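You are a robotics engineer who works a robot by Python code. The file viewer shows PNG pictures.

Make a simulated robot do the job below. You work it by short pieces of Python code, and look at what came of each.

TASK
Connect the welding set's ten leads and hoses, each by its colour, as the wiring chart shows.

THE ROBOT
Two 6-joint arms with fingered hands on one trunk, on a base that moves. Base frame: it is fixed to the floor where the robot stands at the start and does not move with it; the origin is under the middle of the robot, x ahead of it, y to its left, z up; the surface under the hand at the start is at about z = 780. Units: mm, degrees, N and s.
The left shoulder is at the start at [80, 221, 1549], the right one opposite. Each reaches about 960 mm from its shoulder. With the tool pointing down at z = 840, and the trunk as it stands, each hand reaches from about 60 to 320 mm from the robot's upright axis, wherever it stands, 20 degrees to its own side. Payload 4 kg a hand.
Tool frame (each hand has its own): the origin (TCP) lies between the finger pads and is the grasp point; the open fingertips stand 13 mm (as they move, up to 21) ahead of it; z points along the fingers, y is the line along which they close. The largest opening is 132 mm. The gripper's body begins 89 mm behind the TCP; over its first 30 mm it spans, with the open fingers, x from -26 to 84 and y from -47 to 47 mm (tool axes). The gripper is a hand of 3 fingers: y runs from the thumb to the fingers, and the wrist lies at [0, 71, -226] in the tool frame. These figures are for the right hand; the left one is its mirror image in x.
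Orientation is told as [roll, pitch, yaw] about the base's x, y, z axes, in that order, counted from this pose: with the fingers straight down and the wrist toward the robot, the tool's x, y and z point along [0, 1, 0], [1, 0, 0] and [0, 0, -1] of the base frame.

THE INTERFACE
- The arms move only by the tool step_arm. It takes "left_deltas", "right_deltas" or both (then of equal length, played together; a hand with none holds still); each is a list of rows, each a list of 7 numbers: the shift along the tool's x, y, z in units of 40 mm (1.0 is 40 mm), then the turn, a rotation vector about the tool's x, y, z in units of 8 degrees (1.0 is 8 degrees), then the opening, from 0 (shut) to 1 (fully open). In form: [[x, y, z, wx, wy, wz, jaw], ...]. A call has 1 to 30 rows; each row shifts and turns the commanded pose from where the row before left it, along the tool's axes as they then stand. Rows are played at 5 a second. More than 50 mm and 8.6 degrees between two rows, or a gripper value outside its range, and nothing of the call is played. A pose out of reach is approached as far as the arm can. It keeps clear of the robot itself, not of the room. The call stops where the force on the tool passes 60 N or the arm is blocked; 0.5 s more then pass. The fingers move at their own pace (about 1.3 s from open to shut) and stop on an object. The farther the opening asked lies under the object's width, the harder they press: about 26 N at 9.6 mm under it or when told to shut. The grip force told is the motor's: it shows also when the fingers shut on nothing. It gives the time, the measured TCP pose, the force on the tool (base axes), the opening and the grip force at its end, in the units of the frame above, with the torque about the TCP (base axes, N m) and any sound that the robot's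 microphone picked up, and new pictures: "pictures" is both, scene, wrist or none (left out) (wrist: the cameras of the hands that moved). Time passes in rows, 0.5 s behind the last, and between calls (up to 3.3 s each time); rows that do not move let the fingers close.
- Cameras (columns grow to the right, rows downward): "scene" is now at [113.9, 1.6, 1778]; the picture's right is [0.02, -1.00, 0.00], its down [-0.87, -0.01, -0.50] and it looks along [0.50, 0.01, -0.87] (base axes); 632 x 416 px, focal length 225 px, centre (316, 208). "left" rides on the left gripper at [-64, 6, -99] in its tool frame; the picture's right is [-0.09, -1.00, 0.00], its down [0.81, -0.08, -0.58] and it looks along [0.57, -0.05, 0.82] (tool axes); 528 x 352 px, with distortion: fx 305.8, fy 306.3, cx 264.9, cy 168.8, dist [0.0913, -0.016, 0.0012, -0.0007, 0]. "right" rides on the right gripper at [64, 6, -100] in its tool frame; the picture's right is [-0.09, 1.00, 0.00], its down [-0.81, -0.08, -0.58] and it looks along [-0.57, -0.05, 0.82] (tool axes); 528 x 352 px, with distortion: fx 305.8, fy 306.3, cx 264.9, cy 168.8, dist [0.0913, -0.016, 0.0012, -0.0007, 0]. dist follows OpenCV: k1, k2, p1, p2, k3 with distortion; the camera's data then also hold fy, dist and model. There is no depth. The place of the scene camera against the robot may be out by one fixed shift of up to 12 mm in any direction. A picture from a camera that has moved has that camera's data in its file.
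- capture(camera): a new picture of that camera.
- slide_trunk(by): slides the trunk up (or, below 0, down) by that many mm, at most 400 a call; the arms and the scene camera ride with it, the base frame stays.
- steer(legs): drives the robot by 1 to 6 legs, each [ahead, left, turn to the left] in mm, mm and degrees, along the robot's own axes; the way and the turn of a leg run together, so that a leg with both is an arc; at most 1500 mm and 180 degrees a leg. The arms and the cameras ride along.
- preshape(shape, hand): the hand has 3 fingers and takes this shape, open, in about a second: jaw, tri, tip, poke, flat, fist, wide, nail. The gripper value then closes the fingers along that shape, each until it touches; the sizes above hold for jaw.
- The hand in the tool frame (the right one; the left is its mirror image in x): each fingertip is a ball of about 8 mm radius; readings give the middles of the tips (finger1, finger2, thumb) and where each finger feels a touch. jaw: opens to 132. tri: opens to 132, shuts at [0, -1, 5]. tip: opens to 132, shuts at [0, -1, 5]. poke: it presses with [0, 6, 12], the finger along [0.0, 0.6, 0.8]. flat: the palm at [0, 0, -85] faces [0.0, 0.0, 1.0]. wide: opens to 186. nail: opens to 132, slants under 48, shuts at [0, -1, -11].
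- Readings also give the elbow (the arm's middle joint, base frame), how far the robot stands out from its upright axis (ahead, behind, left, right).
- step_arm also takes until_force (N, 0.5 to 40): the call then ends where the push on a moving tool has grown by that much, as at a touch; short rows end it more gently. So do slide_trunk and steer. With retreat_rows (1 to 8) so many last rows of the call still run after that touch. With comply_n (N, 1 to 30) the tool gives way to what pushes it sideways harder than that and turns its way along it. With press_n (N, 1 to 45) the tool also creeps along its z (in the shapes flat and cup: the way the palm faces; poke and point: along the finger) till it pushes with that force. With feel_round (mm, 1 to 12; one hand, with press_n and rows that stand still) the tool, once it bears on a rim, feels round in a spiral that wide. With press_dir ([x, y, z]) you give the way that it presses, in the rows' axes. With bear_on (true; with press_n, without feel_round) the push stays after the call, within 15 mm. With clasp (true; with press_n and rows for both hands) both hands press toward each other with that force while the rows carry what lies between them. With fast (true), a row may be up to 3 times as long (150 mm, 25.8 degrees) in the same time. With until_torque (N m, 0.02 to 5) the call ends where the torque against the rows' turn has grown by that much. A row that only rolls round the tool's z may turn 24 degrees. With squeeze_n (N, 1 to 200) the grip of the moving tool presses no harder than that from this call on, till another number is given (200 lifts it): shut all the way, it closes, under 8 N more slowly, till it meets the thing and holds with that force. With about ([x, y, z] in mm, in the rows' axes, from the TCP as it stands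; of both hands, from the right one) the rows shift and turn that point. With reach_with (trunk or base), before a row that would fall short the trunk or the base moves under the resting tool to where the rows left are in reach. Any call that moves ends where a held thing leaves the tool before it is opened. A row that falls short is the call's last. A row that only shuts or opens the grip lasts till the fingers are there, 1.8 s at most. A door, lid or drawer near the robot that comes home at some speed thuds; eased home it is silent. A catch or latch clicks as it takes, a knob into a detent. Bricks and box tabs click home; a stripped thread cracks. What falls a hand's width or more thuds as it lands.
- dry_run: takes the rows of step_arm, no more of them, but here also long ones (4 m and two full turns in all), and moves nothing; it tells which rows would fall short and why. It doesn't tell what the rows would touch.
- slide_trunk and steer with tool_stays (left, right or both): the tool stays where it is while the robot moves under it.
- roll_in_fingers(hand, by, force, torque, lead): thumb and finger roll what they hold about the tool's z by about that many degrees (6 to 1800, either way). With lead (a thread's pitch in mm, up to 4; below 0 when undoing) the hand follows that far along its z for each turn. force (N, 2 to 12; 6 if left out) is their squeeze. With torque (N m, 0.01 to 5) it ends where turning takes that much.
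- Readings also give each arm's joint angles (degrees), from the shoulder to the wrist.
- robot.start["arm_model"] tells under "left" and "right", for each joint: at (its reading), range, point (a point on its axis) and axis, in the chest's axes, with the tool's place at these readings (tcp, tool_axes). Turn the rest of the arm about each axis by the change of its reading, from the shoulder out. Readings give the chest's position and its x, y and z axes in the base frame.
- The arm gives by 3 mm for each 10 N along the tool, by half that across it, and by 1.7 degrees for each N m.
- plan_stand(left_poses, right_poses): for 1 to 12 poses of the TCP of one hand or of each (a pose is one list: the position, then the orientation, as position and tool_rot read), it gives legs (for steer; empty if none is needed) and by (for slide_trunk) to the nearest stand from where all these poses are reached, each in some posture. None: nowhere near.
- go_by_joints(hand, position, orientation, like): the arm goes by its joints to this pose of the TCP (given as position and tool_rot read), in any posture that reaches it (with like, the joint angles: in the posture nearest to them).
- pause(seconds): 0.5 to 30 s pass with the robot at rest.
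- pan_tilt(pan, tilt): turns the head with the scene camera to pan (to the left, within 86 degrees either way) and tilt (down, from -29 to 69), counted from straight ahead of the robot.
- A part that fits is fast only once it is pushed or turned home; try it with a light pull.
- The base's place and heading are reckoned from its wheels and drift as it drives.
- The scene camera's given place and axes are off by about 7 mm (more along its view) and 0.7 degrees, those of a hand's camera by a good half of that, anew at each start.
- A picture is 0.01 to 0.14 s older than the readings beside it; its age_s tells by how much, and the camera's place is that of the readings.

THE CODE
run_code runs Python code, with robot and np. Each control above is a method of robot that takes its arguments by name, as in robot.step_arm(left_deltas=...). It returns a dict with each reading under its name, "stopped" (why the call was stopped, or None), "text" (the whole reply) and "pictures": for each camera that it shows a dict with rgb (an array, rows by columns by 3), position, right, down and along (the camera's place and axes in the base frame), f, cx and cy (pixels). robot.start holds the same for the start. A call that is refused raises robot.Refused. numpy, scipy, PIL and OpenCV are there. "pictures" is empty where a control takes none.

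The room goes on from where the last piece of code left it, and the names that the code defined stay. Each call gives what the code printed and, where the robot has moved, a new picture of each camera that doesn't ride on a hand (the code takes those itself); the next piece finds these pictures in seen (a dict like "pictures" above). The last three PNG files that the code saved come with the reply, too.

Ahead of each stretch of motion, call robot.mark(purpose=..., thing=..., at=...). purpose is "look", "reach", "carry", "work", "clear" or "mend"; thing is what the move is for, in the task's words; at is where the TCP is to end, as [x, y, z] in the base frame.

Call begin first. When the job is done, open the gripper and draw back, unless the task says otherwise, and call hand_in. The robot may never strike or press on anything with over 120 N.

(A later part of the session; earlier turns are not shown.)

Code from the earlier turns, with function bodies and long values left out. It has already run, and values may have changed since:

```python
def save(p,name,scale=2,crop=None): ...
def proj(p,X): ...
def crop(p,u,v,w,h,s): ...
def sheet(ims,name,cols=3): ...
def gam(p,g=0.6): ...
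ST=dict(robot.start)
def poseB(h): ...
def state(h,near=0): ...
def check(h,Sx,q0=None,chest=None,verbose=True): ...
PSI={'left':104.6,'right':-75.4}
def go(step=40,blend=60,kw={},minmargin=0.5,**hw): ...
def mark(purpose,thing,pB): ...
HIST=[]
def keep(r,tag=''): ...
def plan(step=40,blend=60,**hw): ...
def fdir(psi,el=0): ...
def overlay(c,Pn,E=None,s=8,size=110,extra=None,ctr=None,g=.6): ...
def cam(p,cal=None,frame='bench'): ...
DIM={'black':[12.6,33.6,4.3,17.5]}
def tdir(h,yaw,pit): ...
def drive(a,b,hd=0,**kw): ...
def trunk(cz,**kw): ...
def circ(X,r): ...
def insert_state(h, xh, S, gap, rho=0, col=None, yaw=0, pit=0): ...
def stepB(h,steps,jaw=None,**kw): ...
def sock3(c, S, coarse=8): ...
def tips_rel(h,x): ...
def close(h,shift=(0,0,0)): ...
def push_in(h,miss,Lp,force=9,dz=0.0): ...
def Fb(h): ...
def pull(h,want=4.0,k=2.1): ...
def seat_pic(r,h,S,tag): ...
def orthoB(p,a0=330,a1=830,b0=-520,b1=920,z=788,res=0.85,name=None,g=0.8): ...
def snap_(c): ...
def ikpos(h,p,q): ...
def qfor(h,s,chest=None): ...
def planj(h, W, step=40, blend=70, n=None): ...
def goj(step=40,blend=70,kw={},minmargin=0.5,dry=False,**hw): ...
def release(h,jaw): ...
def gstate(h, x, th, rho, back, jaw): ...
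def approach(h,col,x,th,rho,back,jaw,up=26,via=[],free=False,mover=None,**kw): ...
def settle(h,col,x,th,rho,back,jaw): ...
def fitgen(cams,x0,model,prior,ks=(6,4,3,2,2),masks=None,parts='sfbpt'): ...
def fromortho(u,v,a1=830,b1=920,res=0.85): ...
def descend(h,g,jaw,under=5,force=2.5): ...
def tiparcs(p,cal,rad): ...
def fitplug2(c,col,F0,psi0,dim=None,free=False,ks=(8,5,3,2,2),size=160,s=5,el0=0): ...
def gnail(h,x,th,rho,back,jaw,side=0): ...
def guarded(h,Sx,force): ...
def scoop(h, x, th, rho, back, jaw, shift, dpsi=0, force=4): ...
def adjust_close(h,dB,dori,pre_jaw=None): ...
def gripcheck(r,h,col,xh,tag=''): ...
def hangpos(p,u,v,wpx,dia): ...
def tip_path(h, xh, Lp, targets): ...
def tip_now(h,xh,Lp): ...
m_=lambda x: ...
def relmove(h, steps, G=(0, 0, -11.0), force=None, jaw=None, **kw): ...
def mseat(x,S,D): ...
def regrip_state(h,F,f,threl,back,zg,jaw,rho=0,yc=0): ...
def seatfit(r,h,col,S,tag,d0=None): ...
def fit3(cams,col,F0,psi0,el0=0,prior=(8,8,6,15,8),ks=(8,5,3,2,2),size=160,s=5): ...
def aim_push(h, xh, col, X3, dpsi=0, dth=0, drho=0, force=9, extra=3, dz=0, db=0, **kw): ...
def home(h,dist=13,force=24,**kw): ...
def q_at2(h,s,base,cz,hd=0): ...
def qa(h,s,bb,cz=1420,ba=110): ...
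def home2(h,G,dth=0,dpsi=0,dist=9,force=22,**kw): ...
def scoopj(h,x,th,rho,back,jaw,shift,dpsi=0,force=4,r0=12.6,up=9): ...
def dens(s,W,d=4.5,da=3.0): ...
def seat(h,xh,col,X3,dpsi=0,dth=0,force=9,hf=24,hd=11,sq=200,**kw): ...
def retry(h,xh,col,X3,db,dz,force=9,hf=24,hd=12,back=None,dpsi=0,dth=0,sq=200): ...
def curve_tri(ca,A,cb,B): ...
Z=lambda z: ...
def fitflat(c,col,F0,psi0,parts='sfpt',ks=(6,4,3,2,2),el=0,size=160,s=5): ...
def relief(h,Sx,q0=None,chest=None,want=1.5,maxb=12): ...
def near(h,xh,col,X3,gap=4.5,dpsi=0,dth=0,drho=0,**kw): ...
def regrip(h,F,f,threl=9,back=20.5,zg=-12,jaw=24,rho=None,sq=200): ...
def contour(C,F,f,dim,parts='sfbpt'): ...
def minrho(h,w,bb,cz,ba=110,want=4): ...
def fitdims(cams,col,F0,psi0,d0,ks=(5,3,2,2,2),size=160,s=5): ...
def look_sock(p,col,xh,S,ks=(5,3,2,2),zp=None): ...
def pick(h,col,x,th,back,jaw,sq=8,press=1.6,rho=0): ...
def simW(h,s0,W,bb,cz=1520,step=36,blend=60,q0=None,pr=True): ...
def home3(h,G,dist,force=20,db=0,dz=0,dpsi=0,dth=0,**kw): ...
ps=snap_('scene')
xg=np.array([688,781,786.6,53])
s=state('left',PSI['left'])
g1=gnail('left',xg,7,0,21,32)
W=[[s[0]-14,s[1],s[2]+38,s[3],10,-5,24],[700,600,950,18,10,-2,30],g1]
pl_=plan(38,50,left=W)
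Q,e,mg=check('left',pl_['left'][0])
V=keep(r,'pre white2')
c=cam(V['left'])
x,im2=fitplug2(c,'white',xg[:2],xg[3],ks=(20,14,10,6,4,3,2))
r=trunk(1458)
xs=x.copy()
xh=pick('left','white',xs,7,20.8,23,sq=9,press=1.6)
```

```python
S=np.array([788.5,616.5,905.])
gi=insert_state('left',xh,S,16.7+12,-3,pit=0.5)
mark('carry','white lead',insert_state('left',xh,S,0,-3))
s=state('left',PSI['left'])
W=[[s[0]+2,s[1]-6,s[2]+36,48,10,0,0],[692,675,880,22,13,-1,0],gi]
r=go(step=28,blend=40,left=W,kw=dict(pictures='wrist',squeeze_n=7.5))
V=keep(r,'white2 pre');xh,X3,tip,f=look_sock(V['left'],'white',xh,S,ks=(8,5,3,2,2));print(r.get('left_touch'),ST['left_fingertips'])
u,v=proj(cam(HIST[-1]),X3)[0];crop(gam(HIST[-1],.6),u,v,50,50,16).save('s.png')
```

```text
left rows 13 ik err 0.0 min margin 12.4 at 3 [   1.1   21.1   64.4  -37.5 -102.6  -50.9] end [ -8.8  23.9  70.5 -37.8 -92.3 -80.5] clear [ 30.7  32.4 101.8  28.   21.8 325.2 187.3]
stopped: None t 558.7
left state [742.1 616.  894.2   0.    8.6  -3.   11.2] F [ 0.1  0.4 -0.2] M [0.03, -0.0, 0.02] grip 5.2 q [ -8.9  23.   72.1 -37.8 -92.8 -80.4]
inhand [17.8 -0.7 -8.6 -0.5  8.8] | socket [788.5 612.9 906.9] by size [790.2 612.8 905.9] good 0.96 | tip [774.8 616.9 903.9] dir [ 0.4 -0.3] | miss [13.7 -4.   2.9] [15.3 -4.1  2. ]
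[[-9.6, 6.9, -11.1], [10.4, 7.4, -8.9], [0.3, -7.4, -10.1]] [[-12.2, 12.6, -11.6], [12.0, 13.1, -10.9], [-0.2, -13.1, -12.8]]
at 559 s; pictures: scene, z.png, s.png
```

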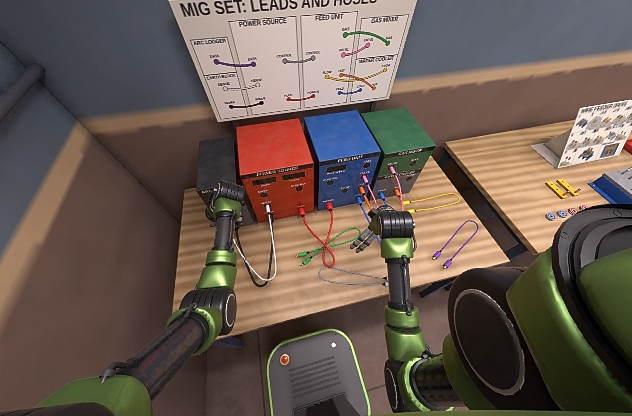

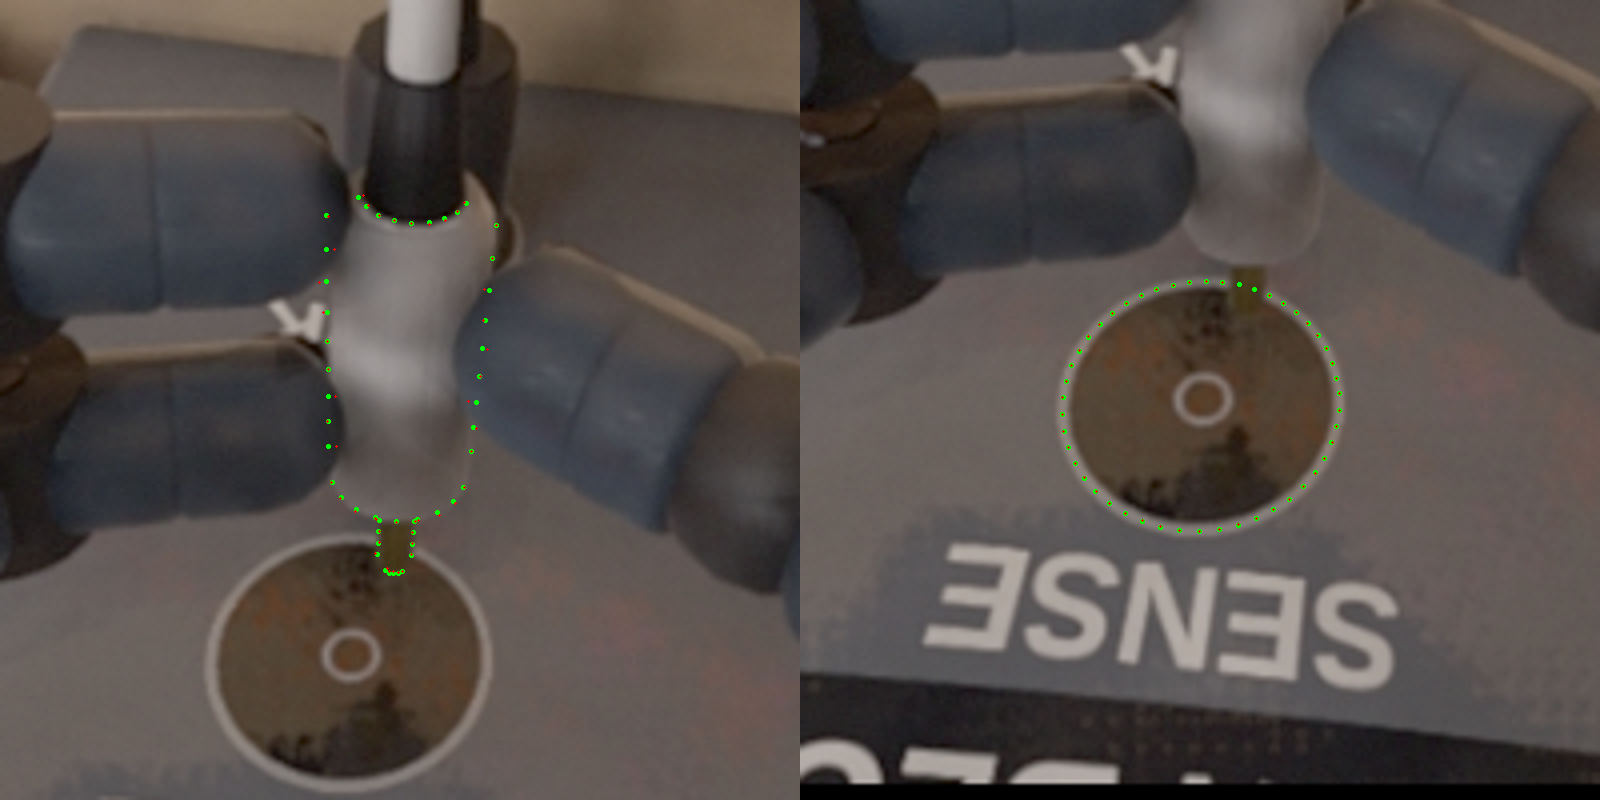

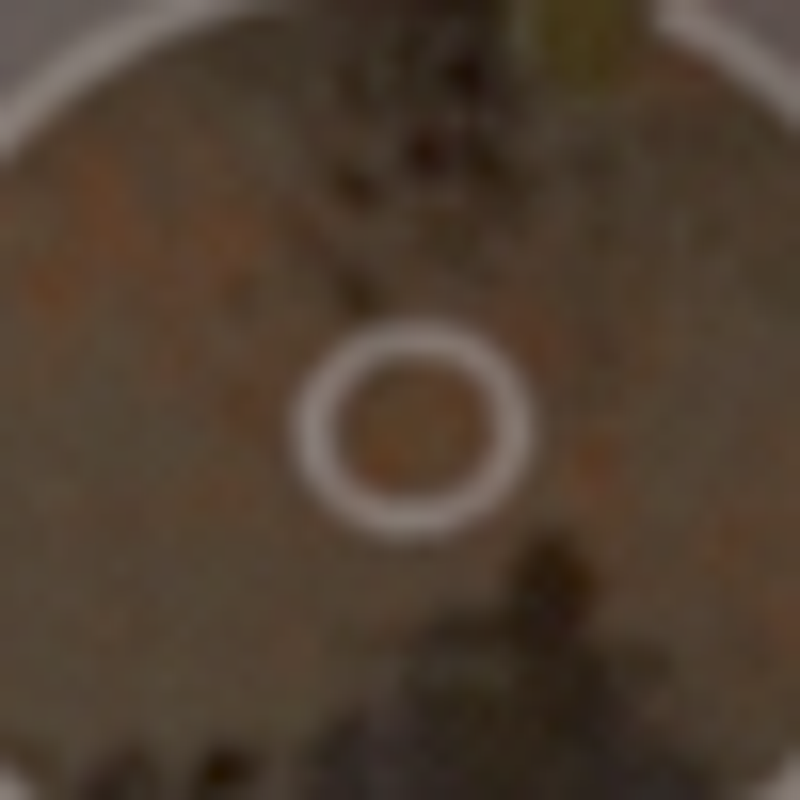

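```python
X3=np.array([790.2,612.8,906.7])
mark('work','white lead',insert_state('left',xh,X3,0,-3))
xh,X3b,tip,f=near('left',xh,'white',X3,4.0,dth=0.8,dpsi=-0.3)
u,v=proj(cam(HIST[-1]),X3b)[0];print(u,v);crop(gam(HIST[-1],.6),u,v,50,50,16).save('s.png')
```

```text
stopped: None t 559.5
left state [752.9 610.  893.4  -0.6   9.3  -3.2  11.2] F [ 0.1 -0.9 -1.4] M [0.01, 0.01, 0.02] grip 5.2 q [ -9.2  24.3  70.1 -37.7 -91.6 -79.8]
   touch [[-9.8, 6.6, -10.9], [10.7, 7.0, -8.9], [0.2, -6.7, -10.6]] tips [[-12.2, 12.6, -11.6], [12.0, 13.1, -10.9], [-0.2, -13.1, -12.8]] front 768.5
inhand [20.4 -0.8 -6.8 -0.6  5.9] | socket [790.2 612.5 905.2] by size [790.2 612.5 905.2] good 0.85 | tip [788.1 611.6 903.8] dir [0.2 3.4] | miss [2.1 0.9 1.5] [2.2 0.9 1.5]
241.79220919560012 240.557693553604
at 559 s; pictures: scene, z.png, s.png
```

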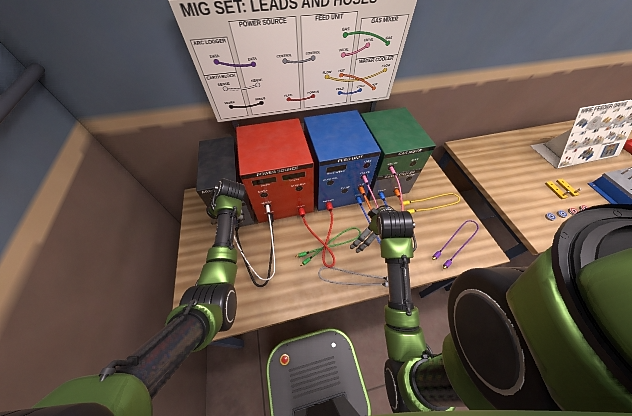

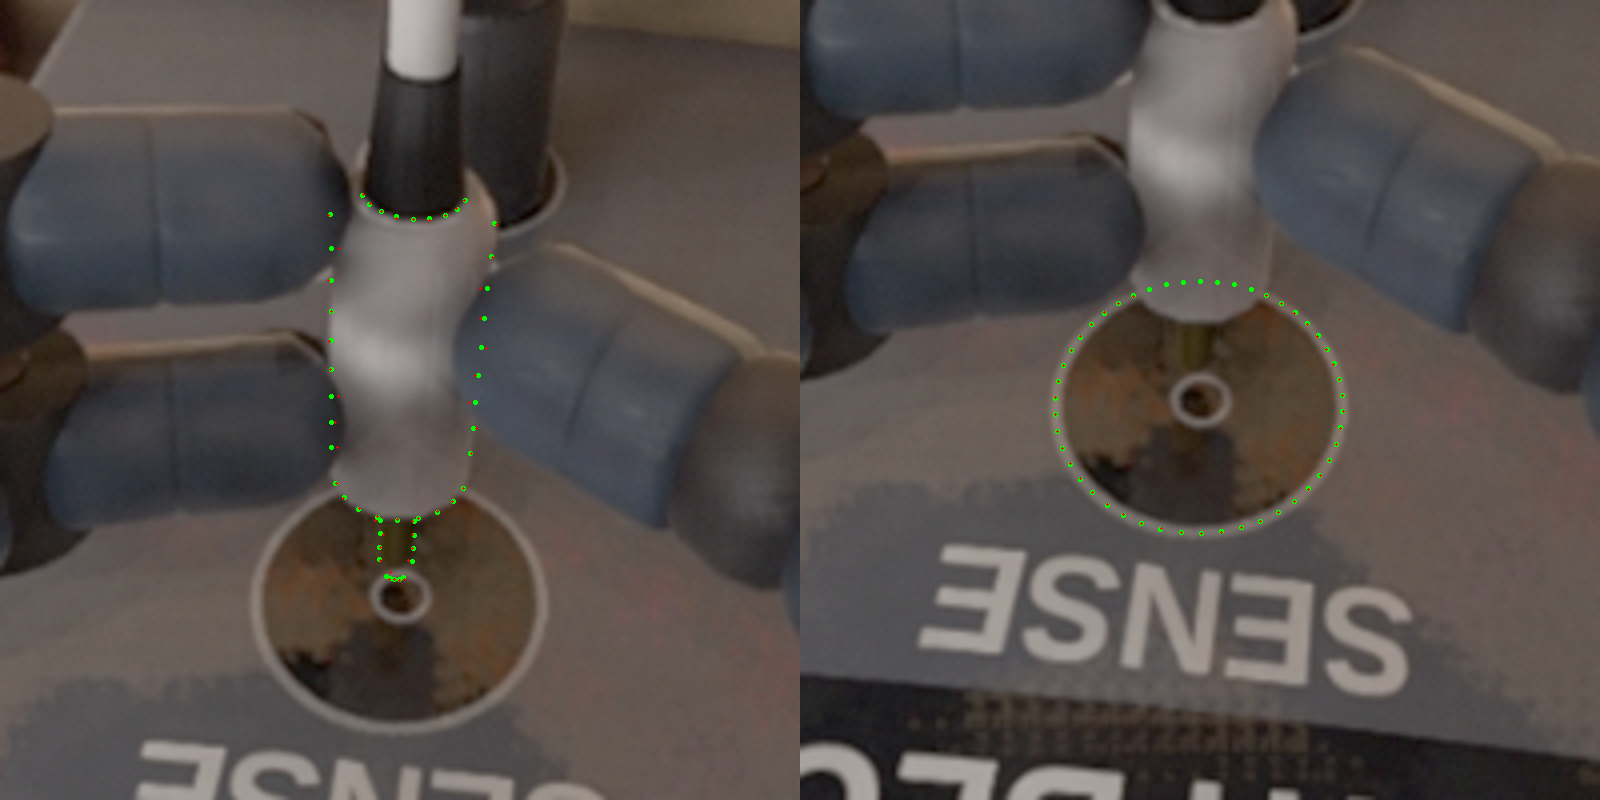

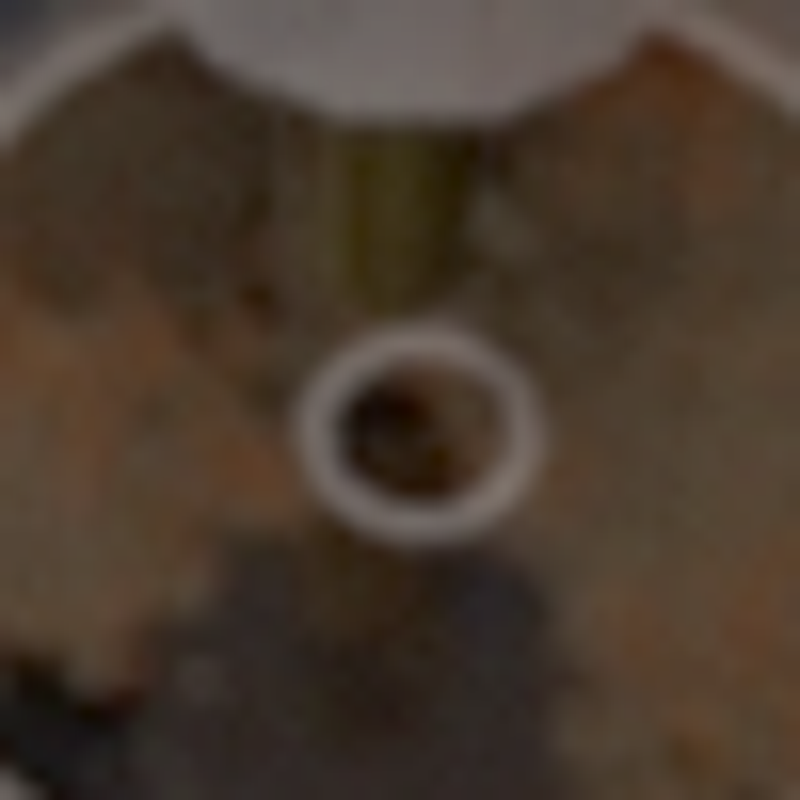

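```python
xh=np.array([19.0,-0.7,-8.0,-0.5,8.0]);G=np.array(xh[:3])+tdir('left',xh[3],xh[4])*16.7
s0=state('left')
r=relmove('left',[[0.8,0.9,2.6,0,0,0]],G)
print(state('left')[:3]-s0[:3])
V=keep(r,'white2 near');c=cam(V['left']);X3b=sock3(c,X3b)[0]
u,v=proj(c,X3b)[0];crop(gam(V['left'],.6),u,v,50,50,16).save('s.png')
```

```text
stopped: None t 560.1
left state [753.1 611.9 895.6  -0.6   9.3  -3.2  11.2] F [-0.6  1.   0.4] M [-0.02, -0.04, 0.0] grip 5.4 q [ -9.1  24.5  70.4 -37.7 -91.8 -80. ]
   touch [[-9.9, 7.2, -10.6], [11.1, 7.0, -9.4], [-0.3, -6.8, -10.0]] tips [[-12.2, 12.6, -11.6], [12.0, 13.1, -10.9], [-0.2, -13.1, -12.8]] front 769.5
[0.2 1.9 2.2]
at 560 s; pictures: scene, s.png
```

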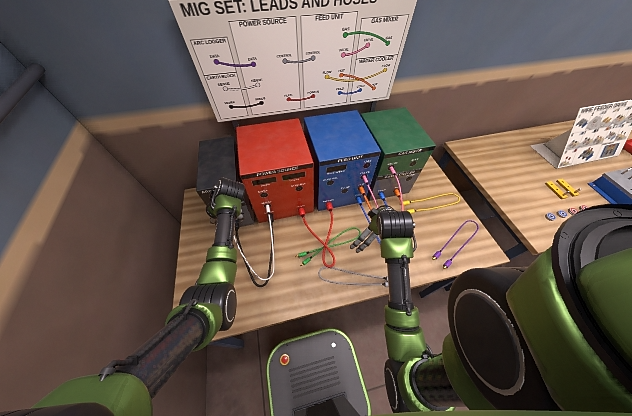

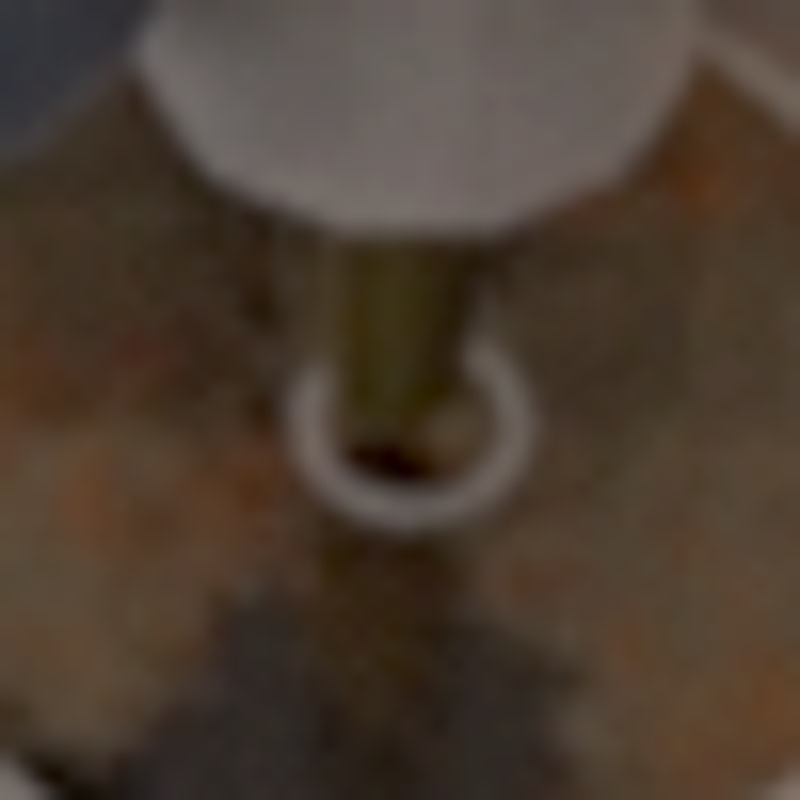

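```python
s0=state('left')
r=relmove('left',[[0.8,0.4,-0.2,0,0,0]]+[[1.1,0,0,0,0,0]]*3+[[1.7,0,0,0,0,0]]*7,G,5,squeeze_n=10)
print(state('left')[:3]-s0[:3])
V=keep(r,'white2 push');xh2,X3b,tip,f=look_sock(V['left'],'white',xh,X3b)
c=cam(V['left']);D=DIM['white']
xs,sd,obs=fitgen([c],[7.5,0,0,0,0],lambda x:mseat(x,X3b,D),(3,4,4,.3,.3),(5,3,2,2),parts='sfb');print(xs,X3b)
```

```text
stopped: stopped in row 10 (left hand): the force on the tool changed by as much as was asked; the commanded pose now lies on the row's line, as far along as the tool got t 562.6
   stopped in row 10 (left hand): the force on the tool changed by as much as was asked; the commanded pose now lies on the row's line, as far along as the tool got
left state [762.2 614.4 895.9  -0.6   9.4  -3.2   9.9] F [-2.   0.   0.5] M [-0.02, -0.04, -0.01] grip 9.8 q [ -8.8  25.9  68.  -37.7 -90.8 -79.7]
   touch [[-11.0, 6.7, -11.1], [10.9, 7.0, -8.1], [-0.1, -5.8, -10.5]] tips [[-12.2, 12.6, -11.6], [12.0, 13.1, -10.9], [-0.9, -12.3, -13.9]] front 777.5
[9.2 2.5 0.3]
inhand [17.4 -0.4 -7.9  0.3  8.2] | socket [790.1 613.8 905.3] by size [790.8 613.8 904.8] good 0.6 | tip [794.8 613.8 906.4] dir [-0.8  1.2] | miss [-4.7 -0.  -1.1] [-4.  -0.1 -1.6]
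[ 6.7 -0.5  3.3  0.1  0.1] [790.8 613.8 904.8]
at 563 s; pictures: scene, z.png
```

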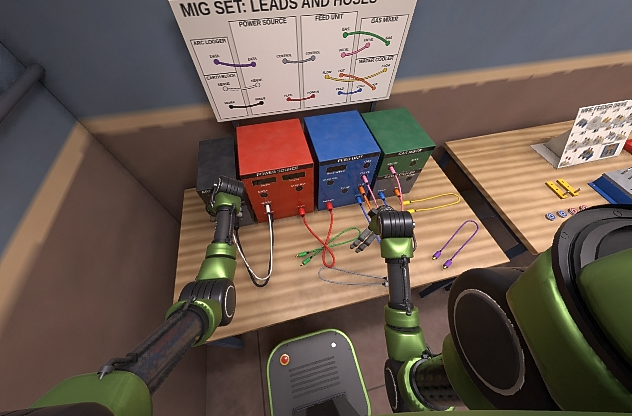

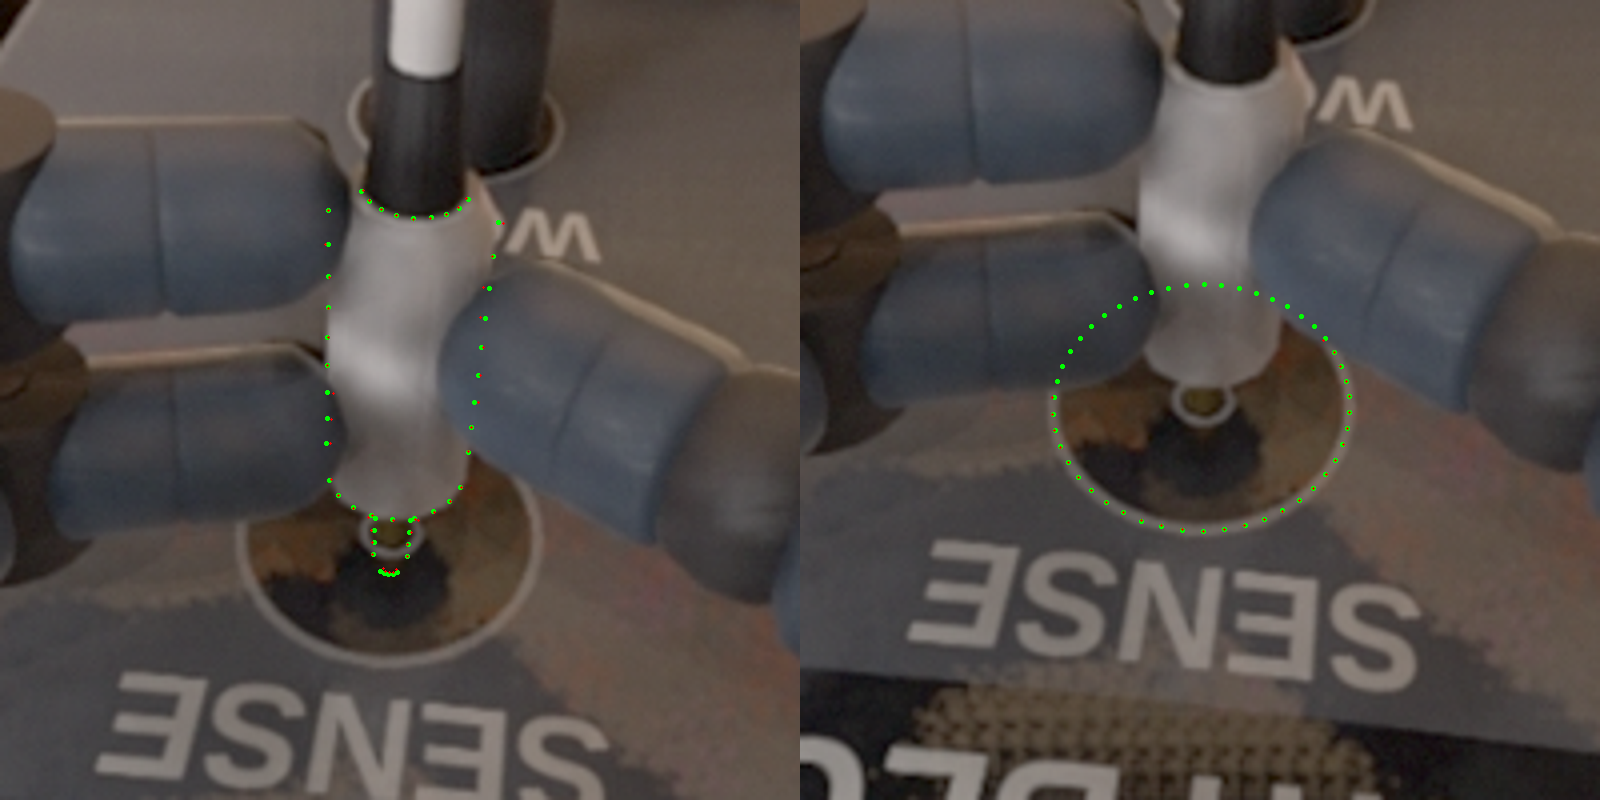

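```python
G=np.array(xh[:3])+tdir('left',xh[3],xh[4])*14
s0=state('left')
r=relmove('left',[[0.3,-0.4,-0.2,0.2,-0.8,0],[0.6,-0.3,-0.1,0.2,-0.7,0]]+[[1.4,0,0,0,0,0]]*6,G,6.5,squeeze_n=12)
print(state('left')[:3]-s0[:3])
V=keep(r,'white2 push');c=cam(V['left']);X3b=sock3(c,X3b)[0]
xs,sd,obs=fitgen([c],[9,0,0,0,0],lambda x:mseat(x,X3b,D),(3,4,4,.3,.3),(5,3,2,2),parts='sfb');print(xs,X3b)
overlay(c,contour(c['position'],*mseat(xs,X3b,D),'sfbp')[0],obs[0][0],s=6,size=140).save('z.png')
```

```text
stopped: stopped in row 8 (left hand): the force on the tool changed by as much as was asked; the commanded pose now lies on the row's line, as far along as the tool got t 565.0
   stopped in row 8 (left hand): the force on the tool changed by as much as was asked; the commanded pose now lies on the row's line, as far along as the tool got
left state [767.3 612.6 896.8   0.1   8.   -2.9  10.4] F [-1.   0.6  0.7] M [0.0, -0.08, 0.02] grip 12.3 q [ -8.9  28.1  64.7 -37.9 -91.5 -79.5]
   touch [[-11.4, 5.9, -10.2], [11.5, 5.8, -6.7], [-0.3, -5.8, -10.7]] tips [[-12.3, 11.4, -12.2], [11.7, 11.9, -11.2], [-0.3, -10.9, -14.6]] front 783.6
[ 5.  -1.8  0.9]
[11.3  0.3  2.7 -0.   0.1] [789.2 613.4 904.8]
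at 565 s; pictures: scene, z.png
```

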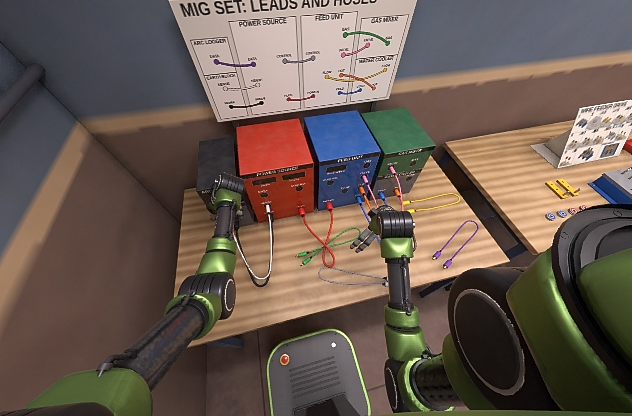

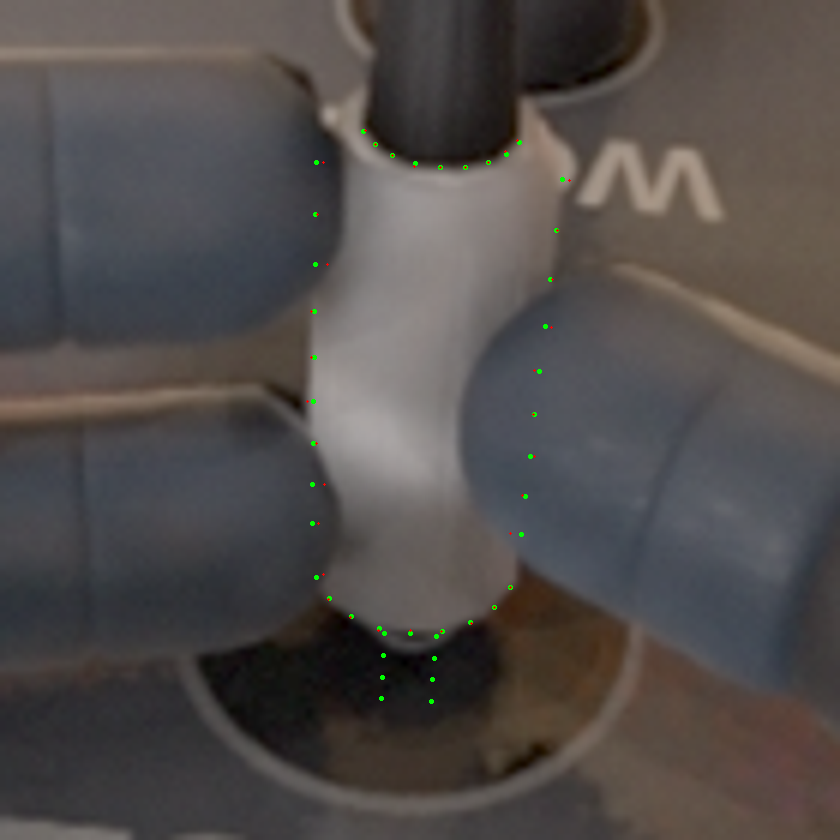

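```python
f=fdir(0,2.0);F=X3b-f*(16.7-10.6)
r=regrip('left',F,f,threl=7,back=21,zg=-12,jaw=21)
xh,im=gripcheck(r,'left','white',[21,0,-10,0,7],'white2 regrip');sheet([im],'z.png',1)
p_,Rt=poseB('left');f=Rt@tdir('left',xh[3],xh[4]);print('face',p_+Rt@xh[:3],np.degrees(np.arcsin(f[1:])))
if all(t is not None for t in r.get('left_touch',[None])):
    r,ok=home3('left',(30,0,-9),14,20,dth=-1.2)
    if ok: r=pull('left',3.4,2.3)
    V=keep(r,'white2 home');save(V['left'],'l.png',2)
```

```text
stopped: None t 568.0
left state [762.8 612.  892.   -0.2   8.9  -3.2  10.1] F [-0.5 -1.   1.2] M [0.01, -0.01, -0.03] grip 25.9 q [ -9.   26.7  66.2 -37.7 -90.7 -79. ]
   want [764.  612.8 892.    0.    9.   -2.9  21. ]
   inhand [ 23.8  -0.9 -10.2  -1.5   7.7] axis beyond tips [-2.6, -0.6, 1.1] tips [[-11.9, 11.7, -12.4], [11.7, 11.9, -11.2], [0.3, -12.4, -14.4]] touch [[-8.9, 6.2, -13.1], [10.6, 6.8, -12.4], [0.2, -6.2, -13.8]]
face [784.7 613.6 905.7] [1.3 1.1]
stopped: None t 570.5
   heard: snap
left state [769.7 611.4 890.1  -0.2   7.6  -2.7  10.2] F [-17.7  -1.8   1.3] M [0.04, -0.22, 0.0] grip 26.1 q [ -8.8  29.4  61.4 -37.8 -90.1 -78.8]
   touch [[-9.4, 5.6, -12.0], [10.9, 6.4, -12.4], [-0.6, -7.2, -14.1]] tips [[-11.9, 11.7, -12.4], [11.9, 11.7, -12.5], [0.3, -12.4, -14.4]] front 788.4
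   snapped True
stopped: None t 572.5
left state [767.7 610.3 891.5  -0.3   7.7  -2.8   9.2] F [ 1.7 -0.1 -0.5] M [-0.01, 0.01, -0.04] grip 26.3 q [ -8.9  28.4  63.7 -37.9 -90.8 -79.3]
   touch [[-9.1, 5.8, -11.8], [11.7, 7.0, -12.2], [0.1, -6.6, -12.3]]
   pull 1.7 N; moved -2.0
at 573 s; pictures: scene, z.png, l.png
```

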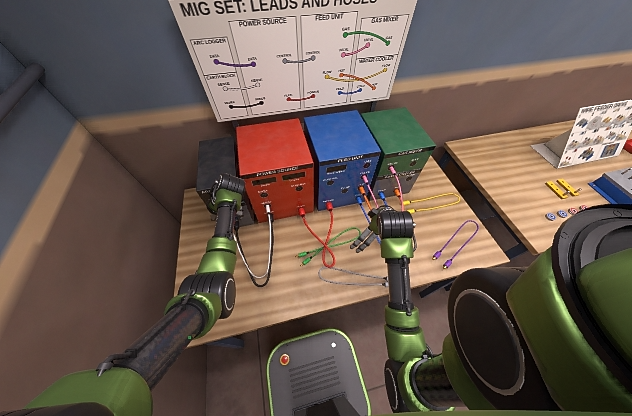

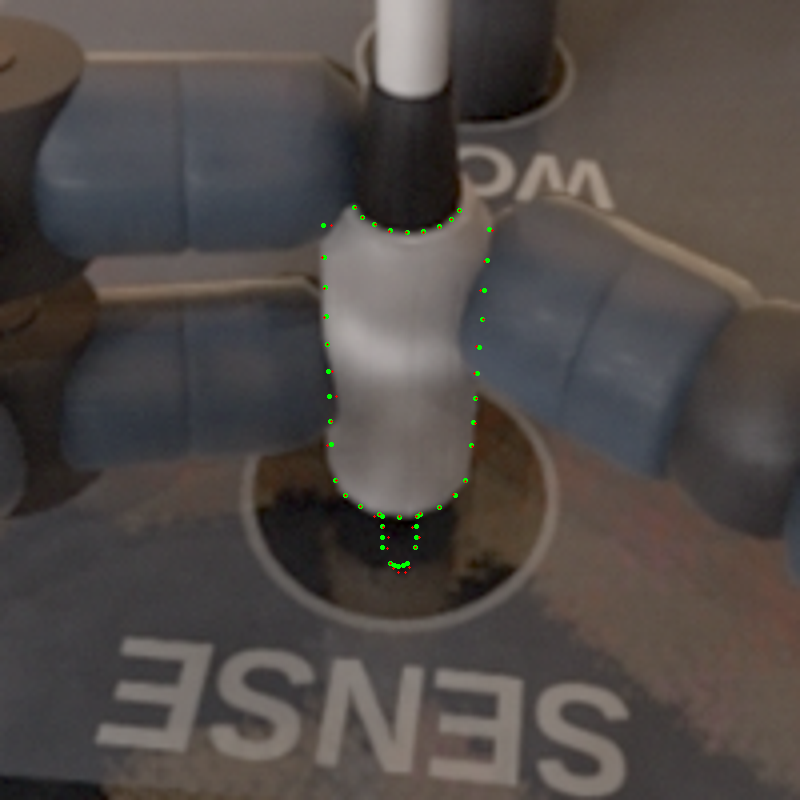

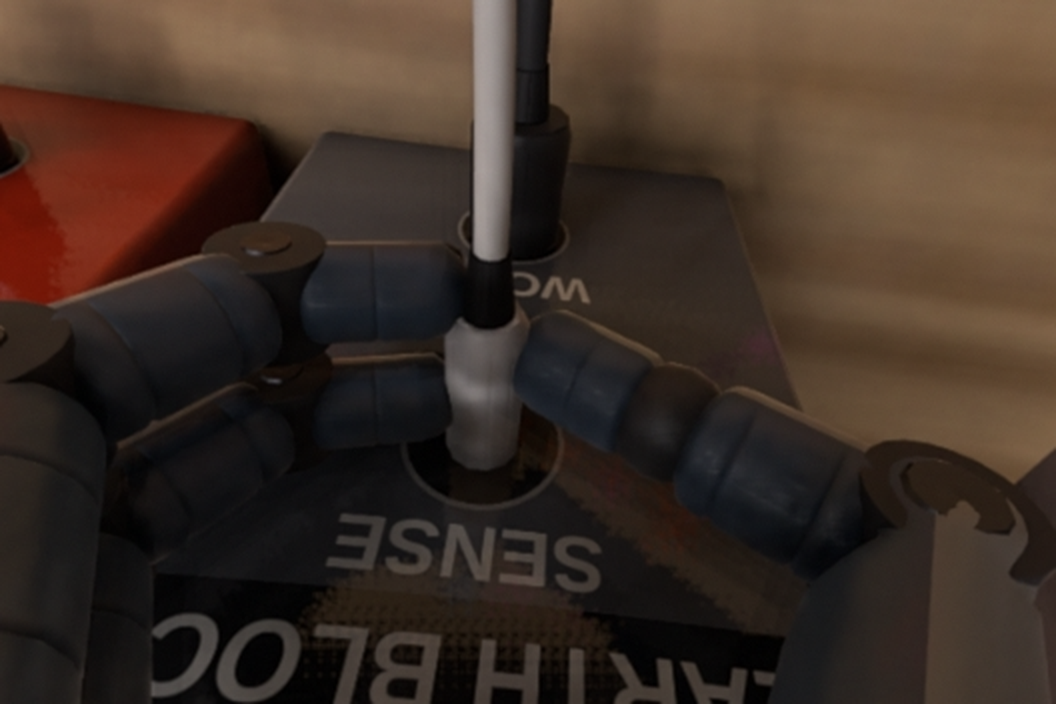

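```python
r=stepB('left',[[-1.4,0,0],[0,0,0],[0,0,0]],pictures='both');V=keep(r,'white2 pull');c=cam(V['left']);X3b=sock3(c,X3b)[0]
xs,sd,obs=fitgen([c],[16,0,0,0,0],lambda x:mseat(x,X3b,D),(3,4,4,.3,.3),(5,3,2,2),parts='sfb');print(xs,X3b)
orthoB(V['scene'],name='o.png')
```

```text
stopped: None t 573.4
left state [767.6 610.4 891.8  -0.3   7.7  -2.8   9.1] F [ 5.  -0.  -1.5] M [0.03, 0.1, -0.04] grip 25.9 q [ -8.9  28.2  64.1 -37.9 -91.  -79.5]
   touch [[-8.1, 6.4, -11.4], [11.6, 6.5, -12.5], [-0.1, -6.7, -12.6]]
[17.7  0.7 -0.7 -0.1  0.1] [789.7 611.9 904.2]
at 573 s; pictures: scene, o.png
```

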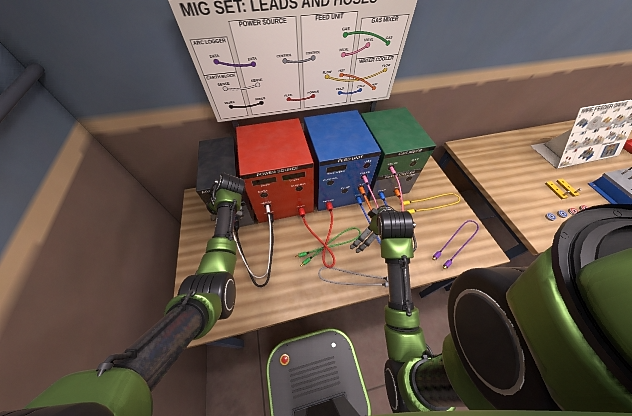

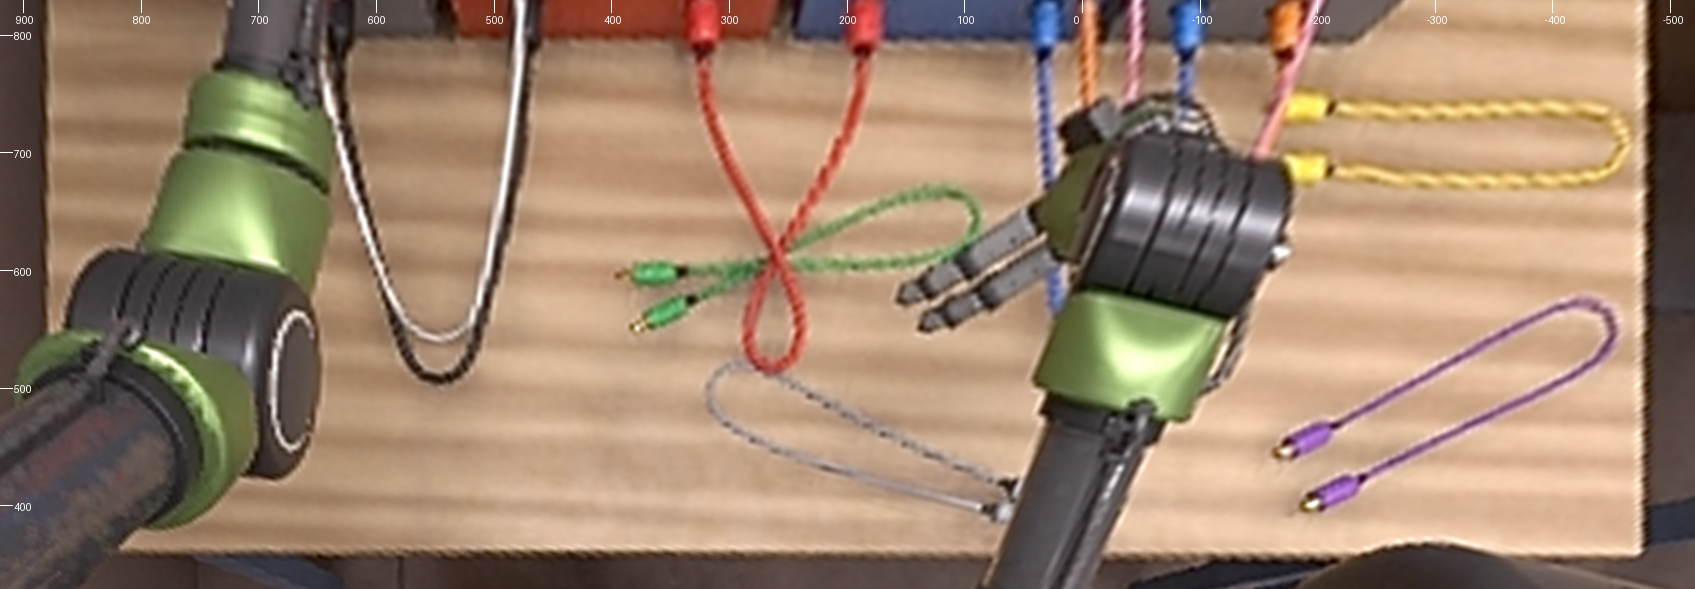

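```python
DIM['yellow']=[10.2,34.6,5.0,16.7]
xy=np.array([684,-180,790,90.])
for bb in (-130,-185,-240):
    print(bb,[qa('right',gnail('right',xy,th,0,21,32),bb,1458) for th in (7,10)])
xh0=[-20,0,-10,0,9]
for bb in (60,100,140):
    print(bb,[qa('right',insert_state('right',xh0,[789,120,905],0,rho),bb,1458) for rho in (0,8)],qa('right',insert_state('right',xh0,[789,-192,905],0,0),bb,1458),[qa('right',gnail('right',np.array([690,-270,790,p_]),8,0,21,32),bb,1458) for p_ in (-40,-60,-75)])
s=state('left',PSI['left'])
WL=[[s[0]-14,s[1],s[2]+38,s[3],10,-3,24],[660,630,1000,-15,14,0,45],[570,640,1030,-30,16,0,60]]
WR=[[590,390,1050,80,10,0,45]]
pl_=plan(38,50,left=WL,right=WR)
for h in pl_: check(h,pl_[h][0])
print(robot.dry_run(left_deltas=pl_['left'][1],right_deltas=pl_['right'][1])['text'][:300])
```

```text
-130 [([-16, 11, 69, -8, -40, -157], 15), ([-15, 11, 69, -3, -39, -160], 12)]
-185 [([-23, 15, 64, -15, -40, -147], 25), ([-22, 14, 65, -10, -39, -149], 23)]
-240 [([-29, 19, 57, -21, -40, -137], 35), ([-28, 18, 59, -17, -39, -139], 33)]
60 [None, ([-31, 51, 22, -31, -86, -50], 7)] ([-4, 27, 64, -41, -87, -82], 28) [([2, 24, 49, -35, -95, -46], 20), ([3, 32, 36, -27, -100, -27], 15), ([4, 44, 15, -18, -95, -12], 0)]
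100 [([-30, 50, 23, -38, -90, -51], 8), ([-27, 43, 39, -32, -91, -57], 24)] ([0, 27, 65, -40, -85, -85], 30) [([7, 25, 48, -37, -92, -49], 23), ([7, 34, 34, -29, -97, -30], 18), None]
140 [([-26, 42, 39, -39, -93, -58], 22), ([-24, 38, 48, -32, -93, -62], 22)] ([4, 27, 64, -40, -82, -89], 33) [([11, 27, 46, -38, -89, -52], 26), ([12, 36, 29, -31, -93, -33], 14), None]
left rows 10 ik err 0.0 min margin 15.3 at 9 [  -5.6   -6.5  131.7  -29.9  -92.8 -118.9] end [  -5.6   -6.5  131.7  -29.9  -92.8 -118.9] clear [  7.1   8.6  78.3   5.1   6.9 332.8 187.9]
right rows 10 ik err 0.0 min margin 16.3 at 2 [   1.   -12.4  130.7  -11.7  -77.1 -140.9] end [ -27.     5.9  122.6  -16.3  -90.4 -145.2] clear [175.2 213.6 196.6 180.  262.6 465.9 366.3]
every row is in reach
left fingertips at the last pose, as now bent (base frame): [[694.0, 480.0, 1039.0], [710.0, 463.0, 1045.0], [719.0, 489.0, 1043.0]]
right fingertips at the last pose, as now bent (base frame): [[596.0, 250.0, 1043.0], [606.0, 272.0, 1047.0], [737.0, 199.0, 1047.0]]
at 573 s; pictures: scene
```

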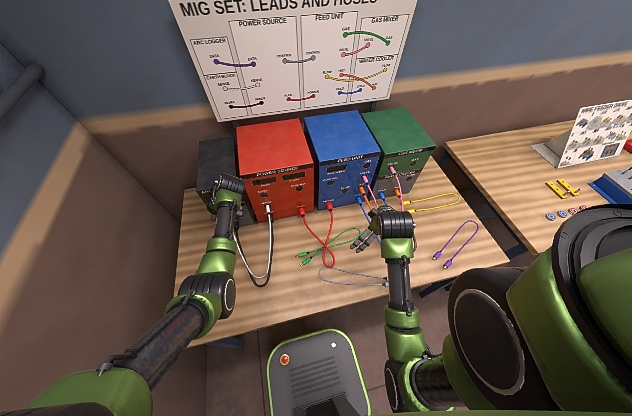

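```python
mark('clear','white lead',np.array([570,640,1030.]))
r=release('left',21)
s=state('left',PSI['left'])
WL=[[s[0]-14,s[1],s[2]+38,s[3],10,-3,24],[660,630,1000,-15,14,0,45],[570,640,1035,-30,16,0,60]]
WR=[[600,318,1045,72,12,0,50]]
r=go(step=38,blend=50,left=WL,right=WR,kw=dict(pictures='none'))
mark('reach','yellow lead',gnail('right',xy,8,0,21,32))
r=drive(110,-115)
V=keep(r,'at yellow');orthoB(V['scene'],b0=-520,b1=450,res=.6,name='o.png')
pr=snap_('right');save(pr,'r.png',2)
```

```text
stopped: None t 575.9
left state [768.2 610.1 891.5  -0.2   7.8  -2.8  21.2] F [-0.1 -0.4 -0.2] M [0.01, -0.01, -0.03] grip 0.1 q [ -8.9  28.6  63.4 -37.8 -90.8 -79.2]
   touch None
left rows 9 ik err 0.0 min margin 15.1 at 8 [  -5.6   -6.2  131.9  -29.9  -93.4 -119.2] end [  -5.6   -6.2  131.9  -29.9  -93.4 -119.2] clear [  7.2   8.8  78.4   4.9   7.2 333.3 188.2]
right rows 9 ik err 0.0 min margin 17.1 at 2 [   3.3  -11.7  129.9  -10.6  -76.7 -141.8] end [ -16.4    2.4  125.3  -13.4  -88.2 -145.6] clear [168.1 206.3 197.9 170.  255.3 483.4 372.3]
stopped: None t 578.3
left state [ 568.7  642.3 1036.6  -30.    16.    -0.1   59.4] F [ 0.2 -0.6 -0.7] M [0.02, -0.0, -0.02] grip 0.2 q [  -5.1   -6.7  133.2  -29.6  -93.7 -119.7]
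right state [ 598.9  318.9 1044.6   71.8   11.9    0.1   38.2] F [-1.1 -0.5  0. ] M [0.01, -0.02, 0.03] grip 0.0 q [ -16.7    2.1  126.1  -13.9  -88.7 -145.4]
stopped: None t 581.6
base [ 114.5 -106.4    0.2]
left state [ 578.4  119.9 1037.4  -30.    16.    -0.2   59.4] F [0.4 0.2 0.8] M [0.01, -0.02, 0.0] grip 0.1 q [  -5.2   -6.7  133.2  -29.7  -93.8 -119.7]
right state [ 609.3 -202.4 1045.3   71.8   11.9    0.1   50.1] F [-0.2 -0.6  0.3] M [-0.01, -0.03, -0.03] grip 0.0 q [ -16.8    2.1  126.1  -13.8  -88.7 -145.3]
at 582 s; pictures: scene, o.png, r.png
```

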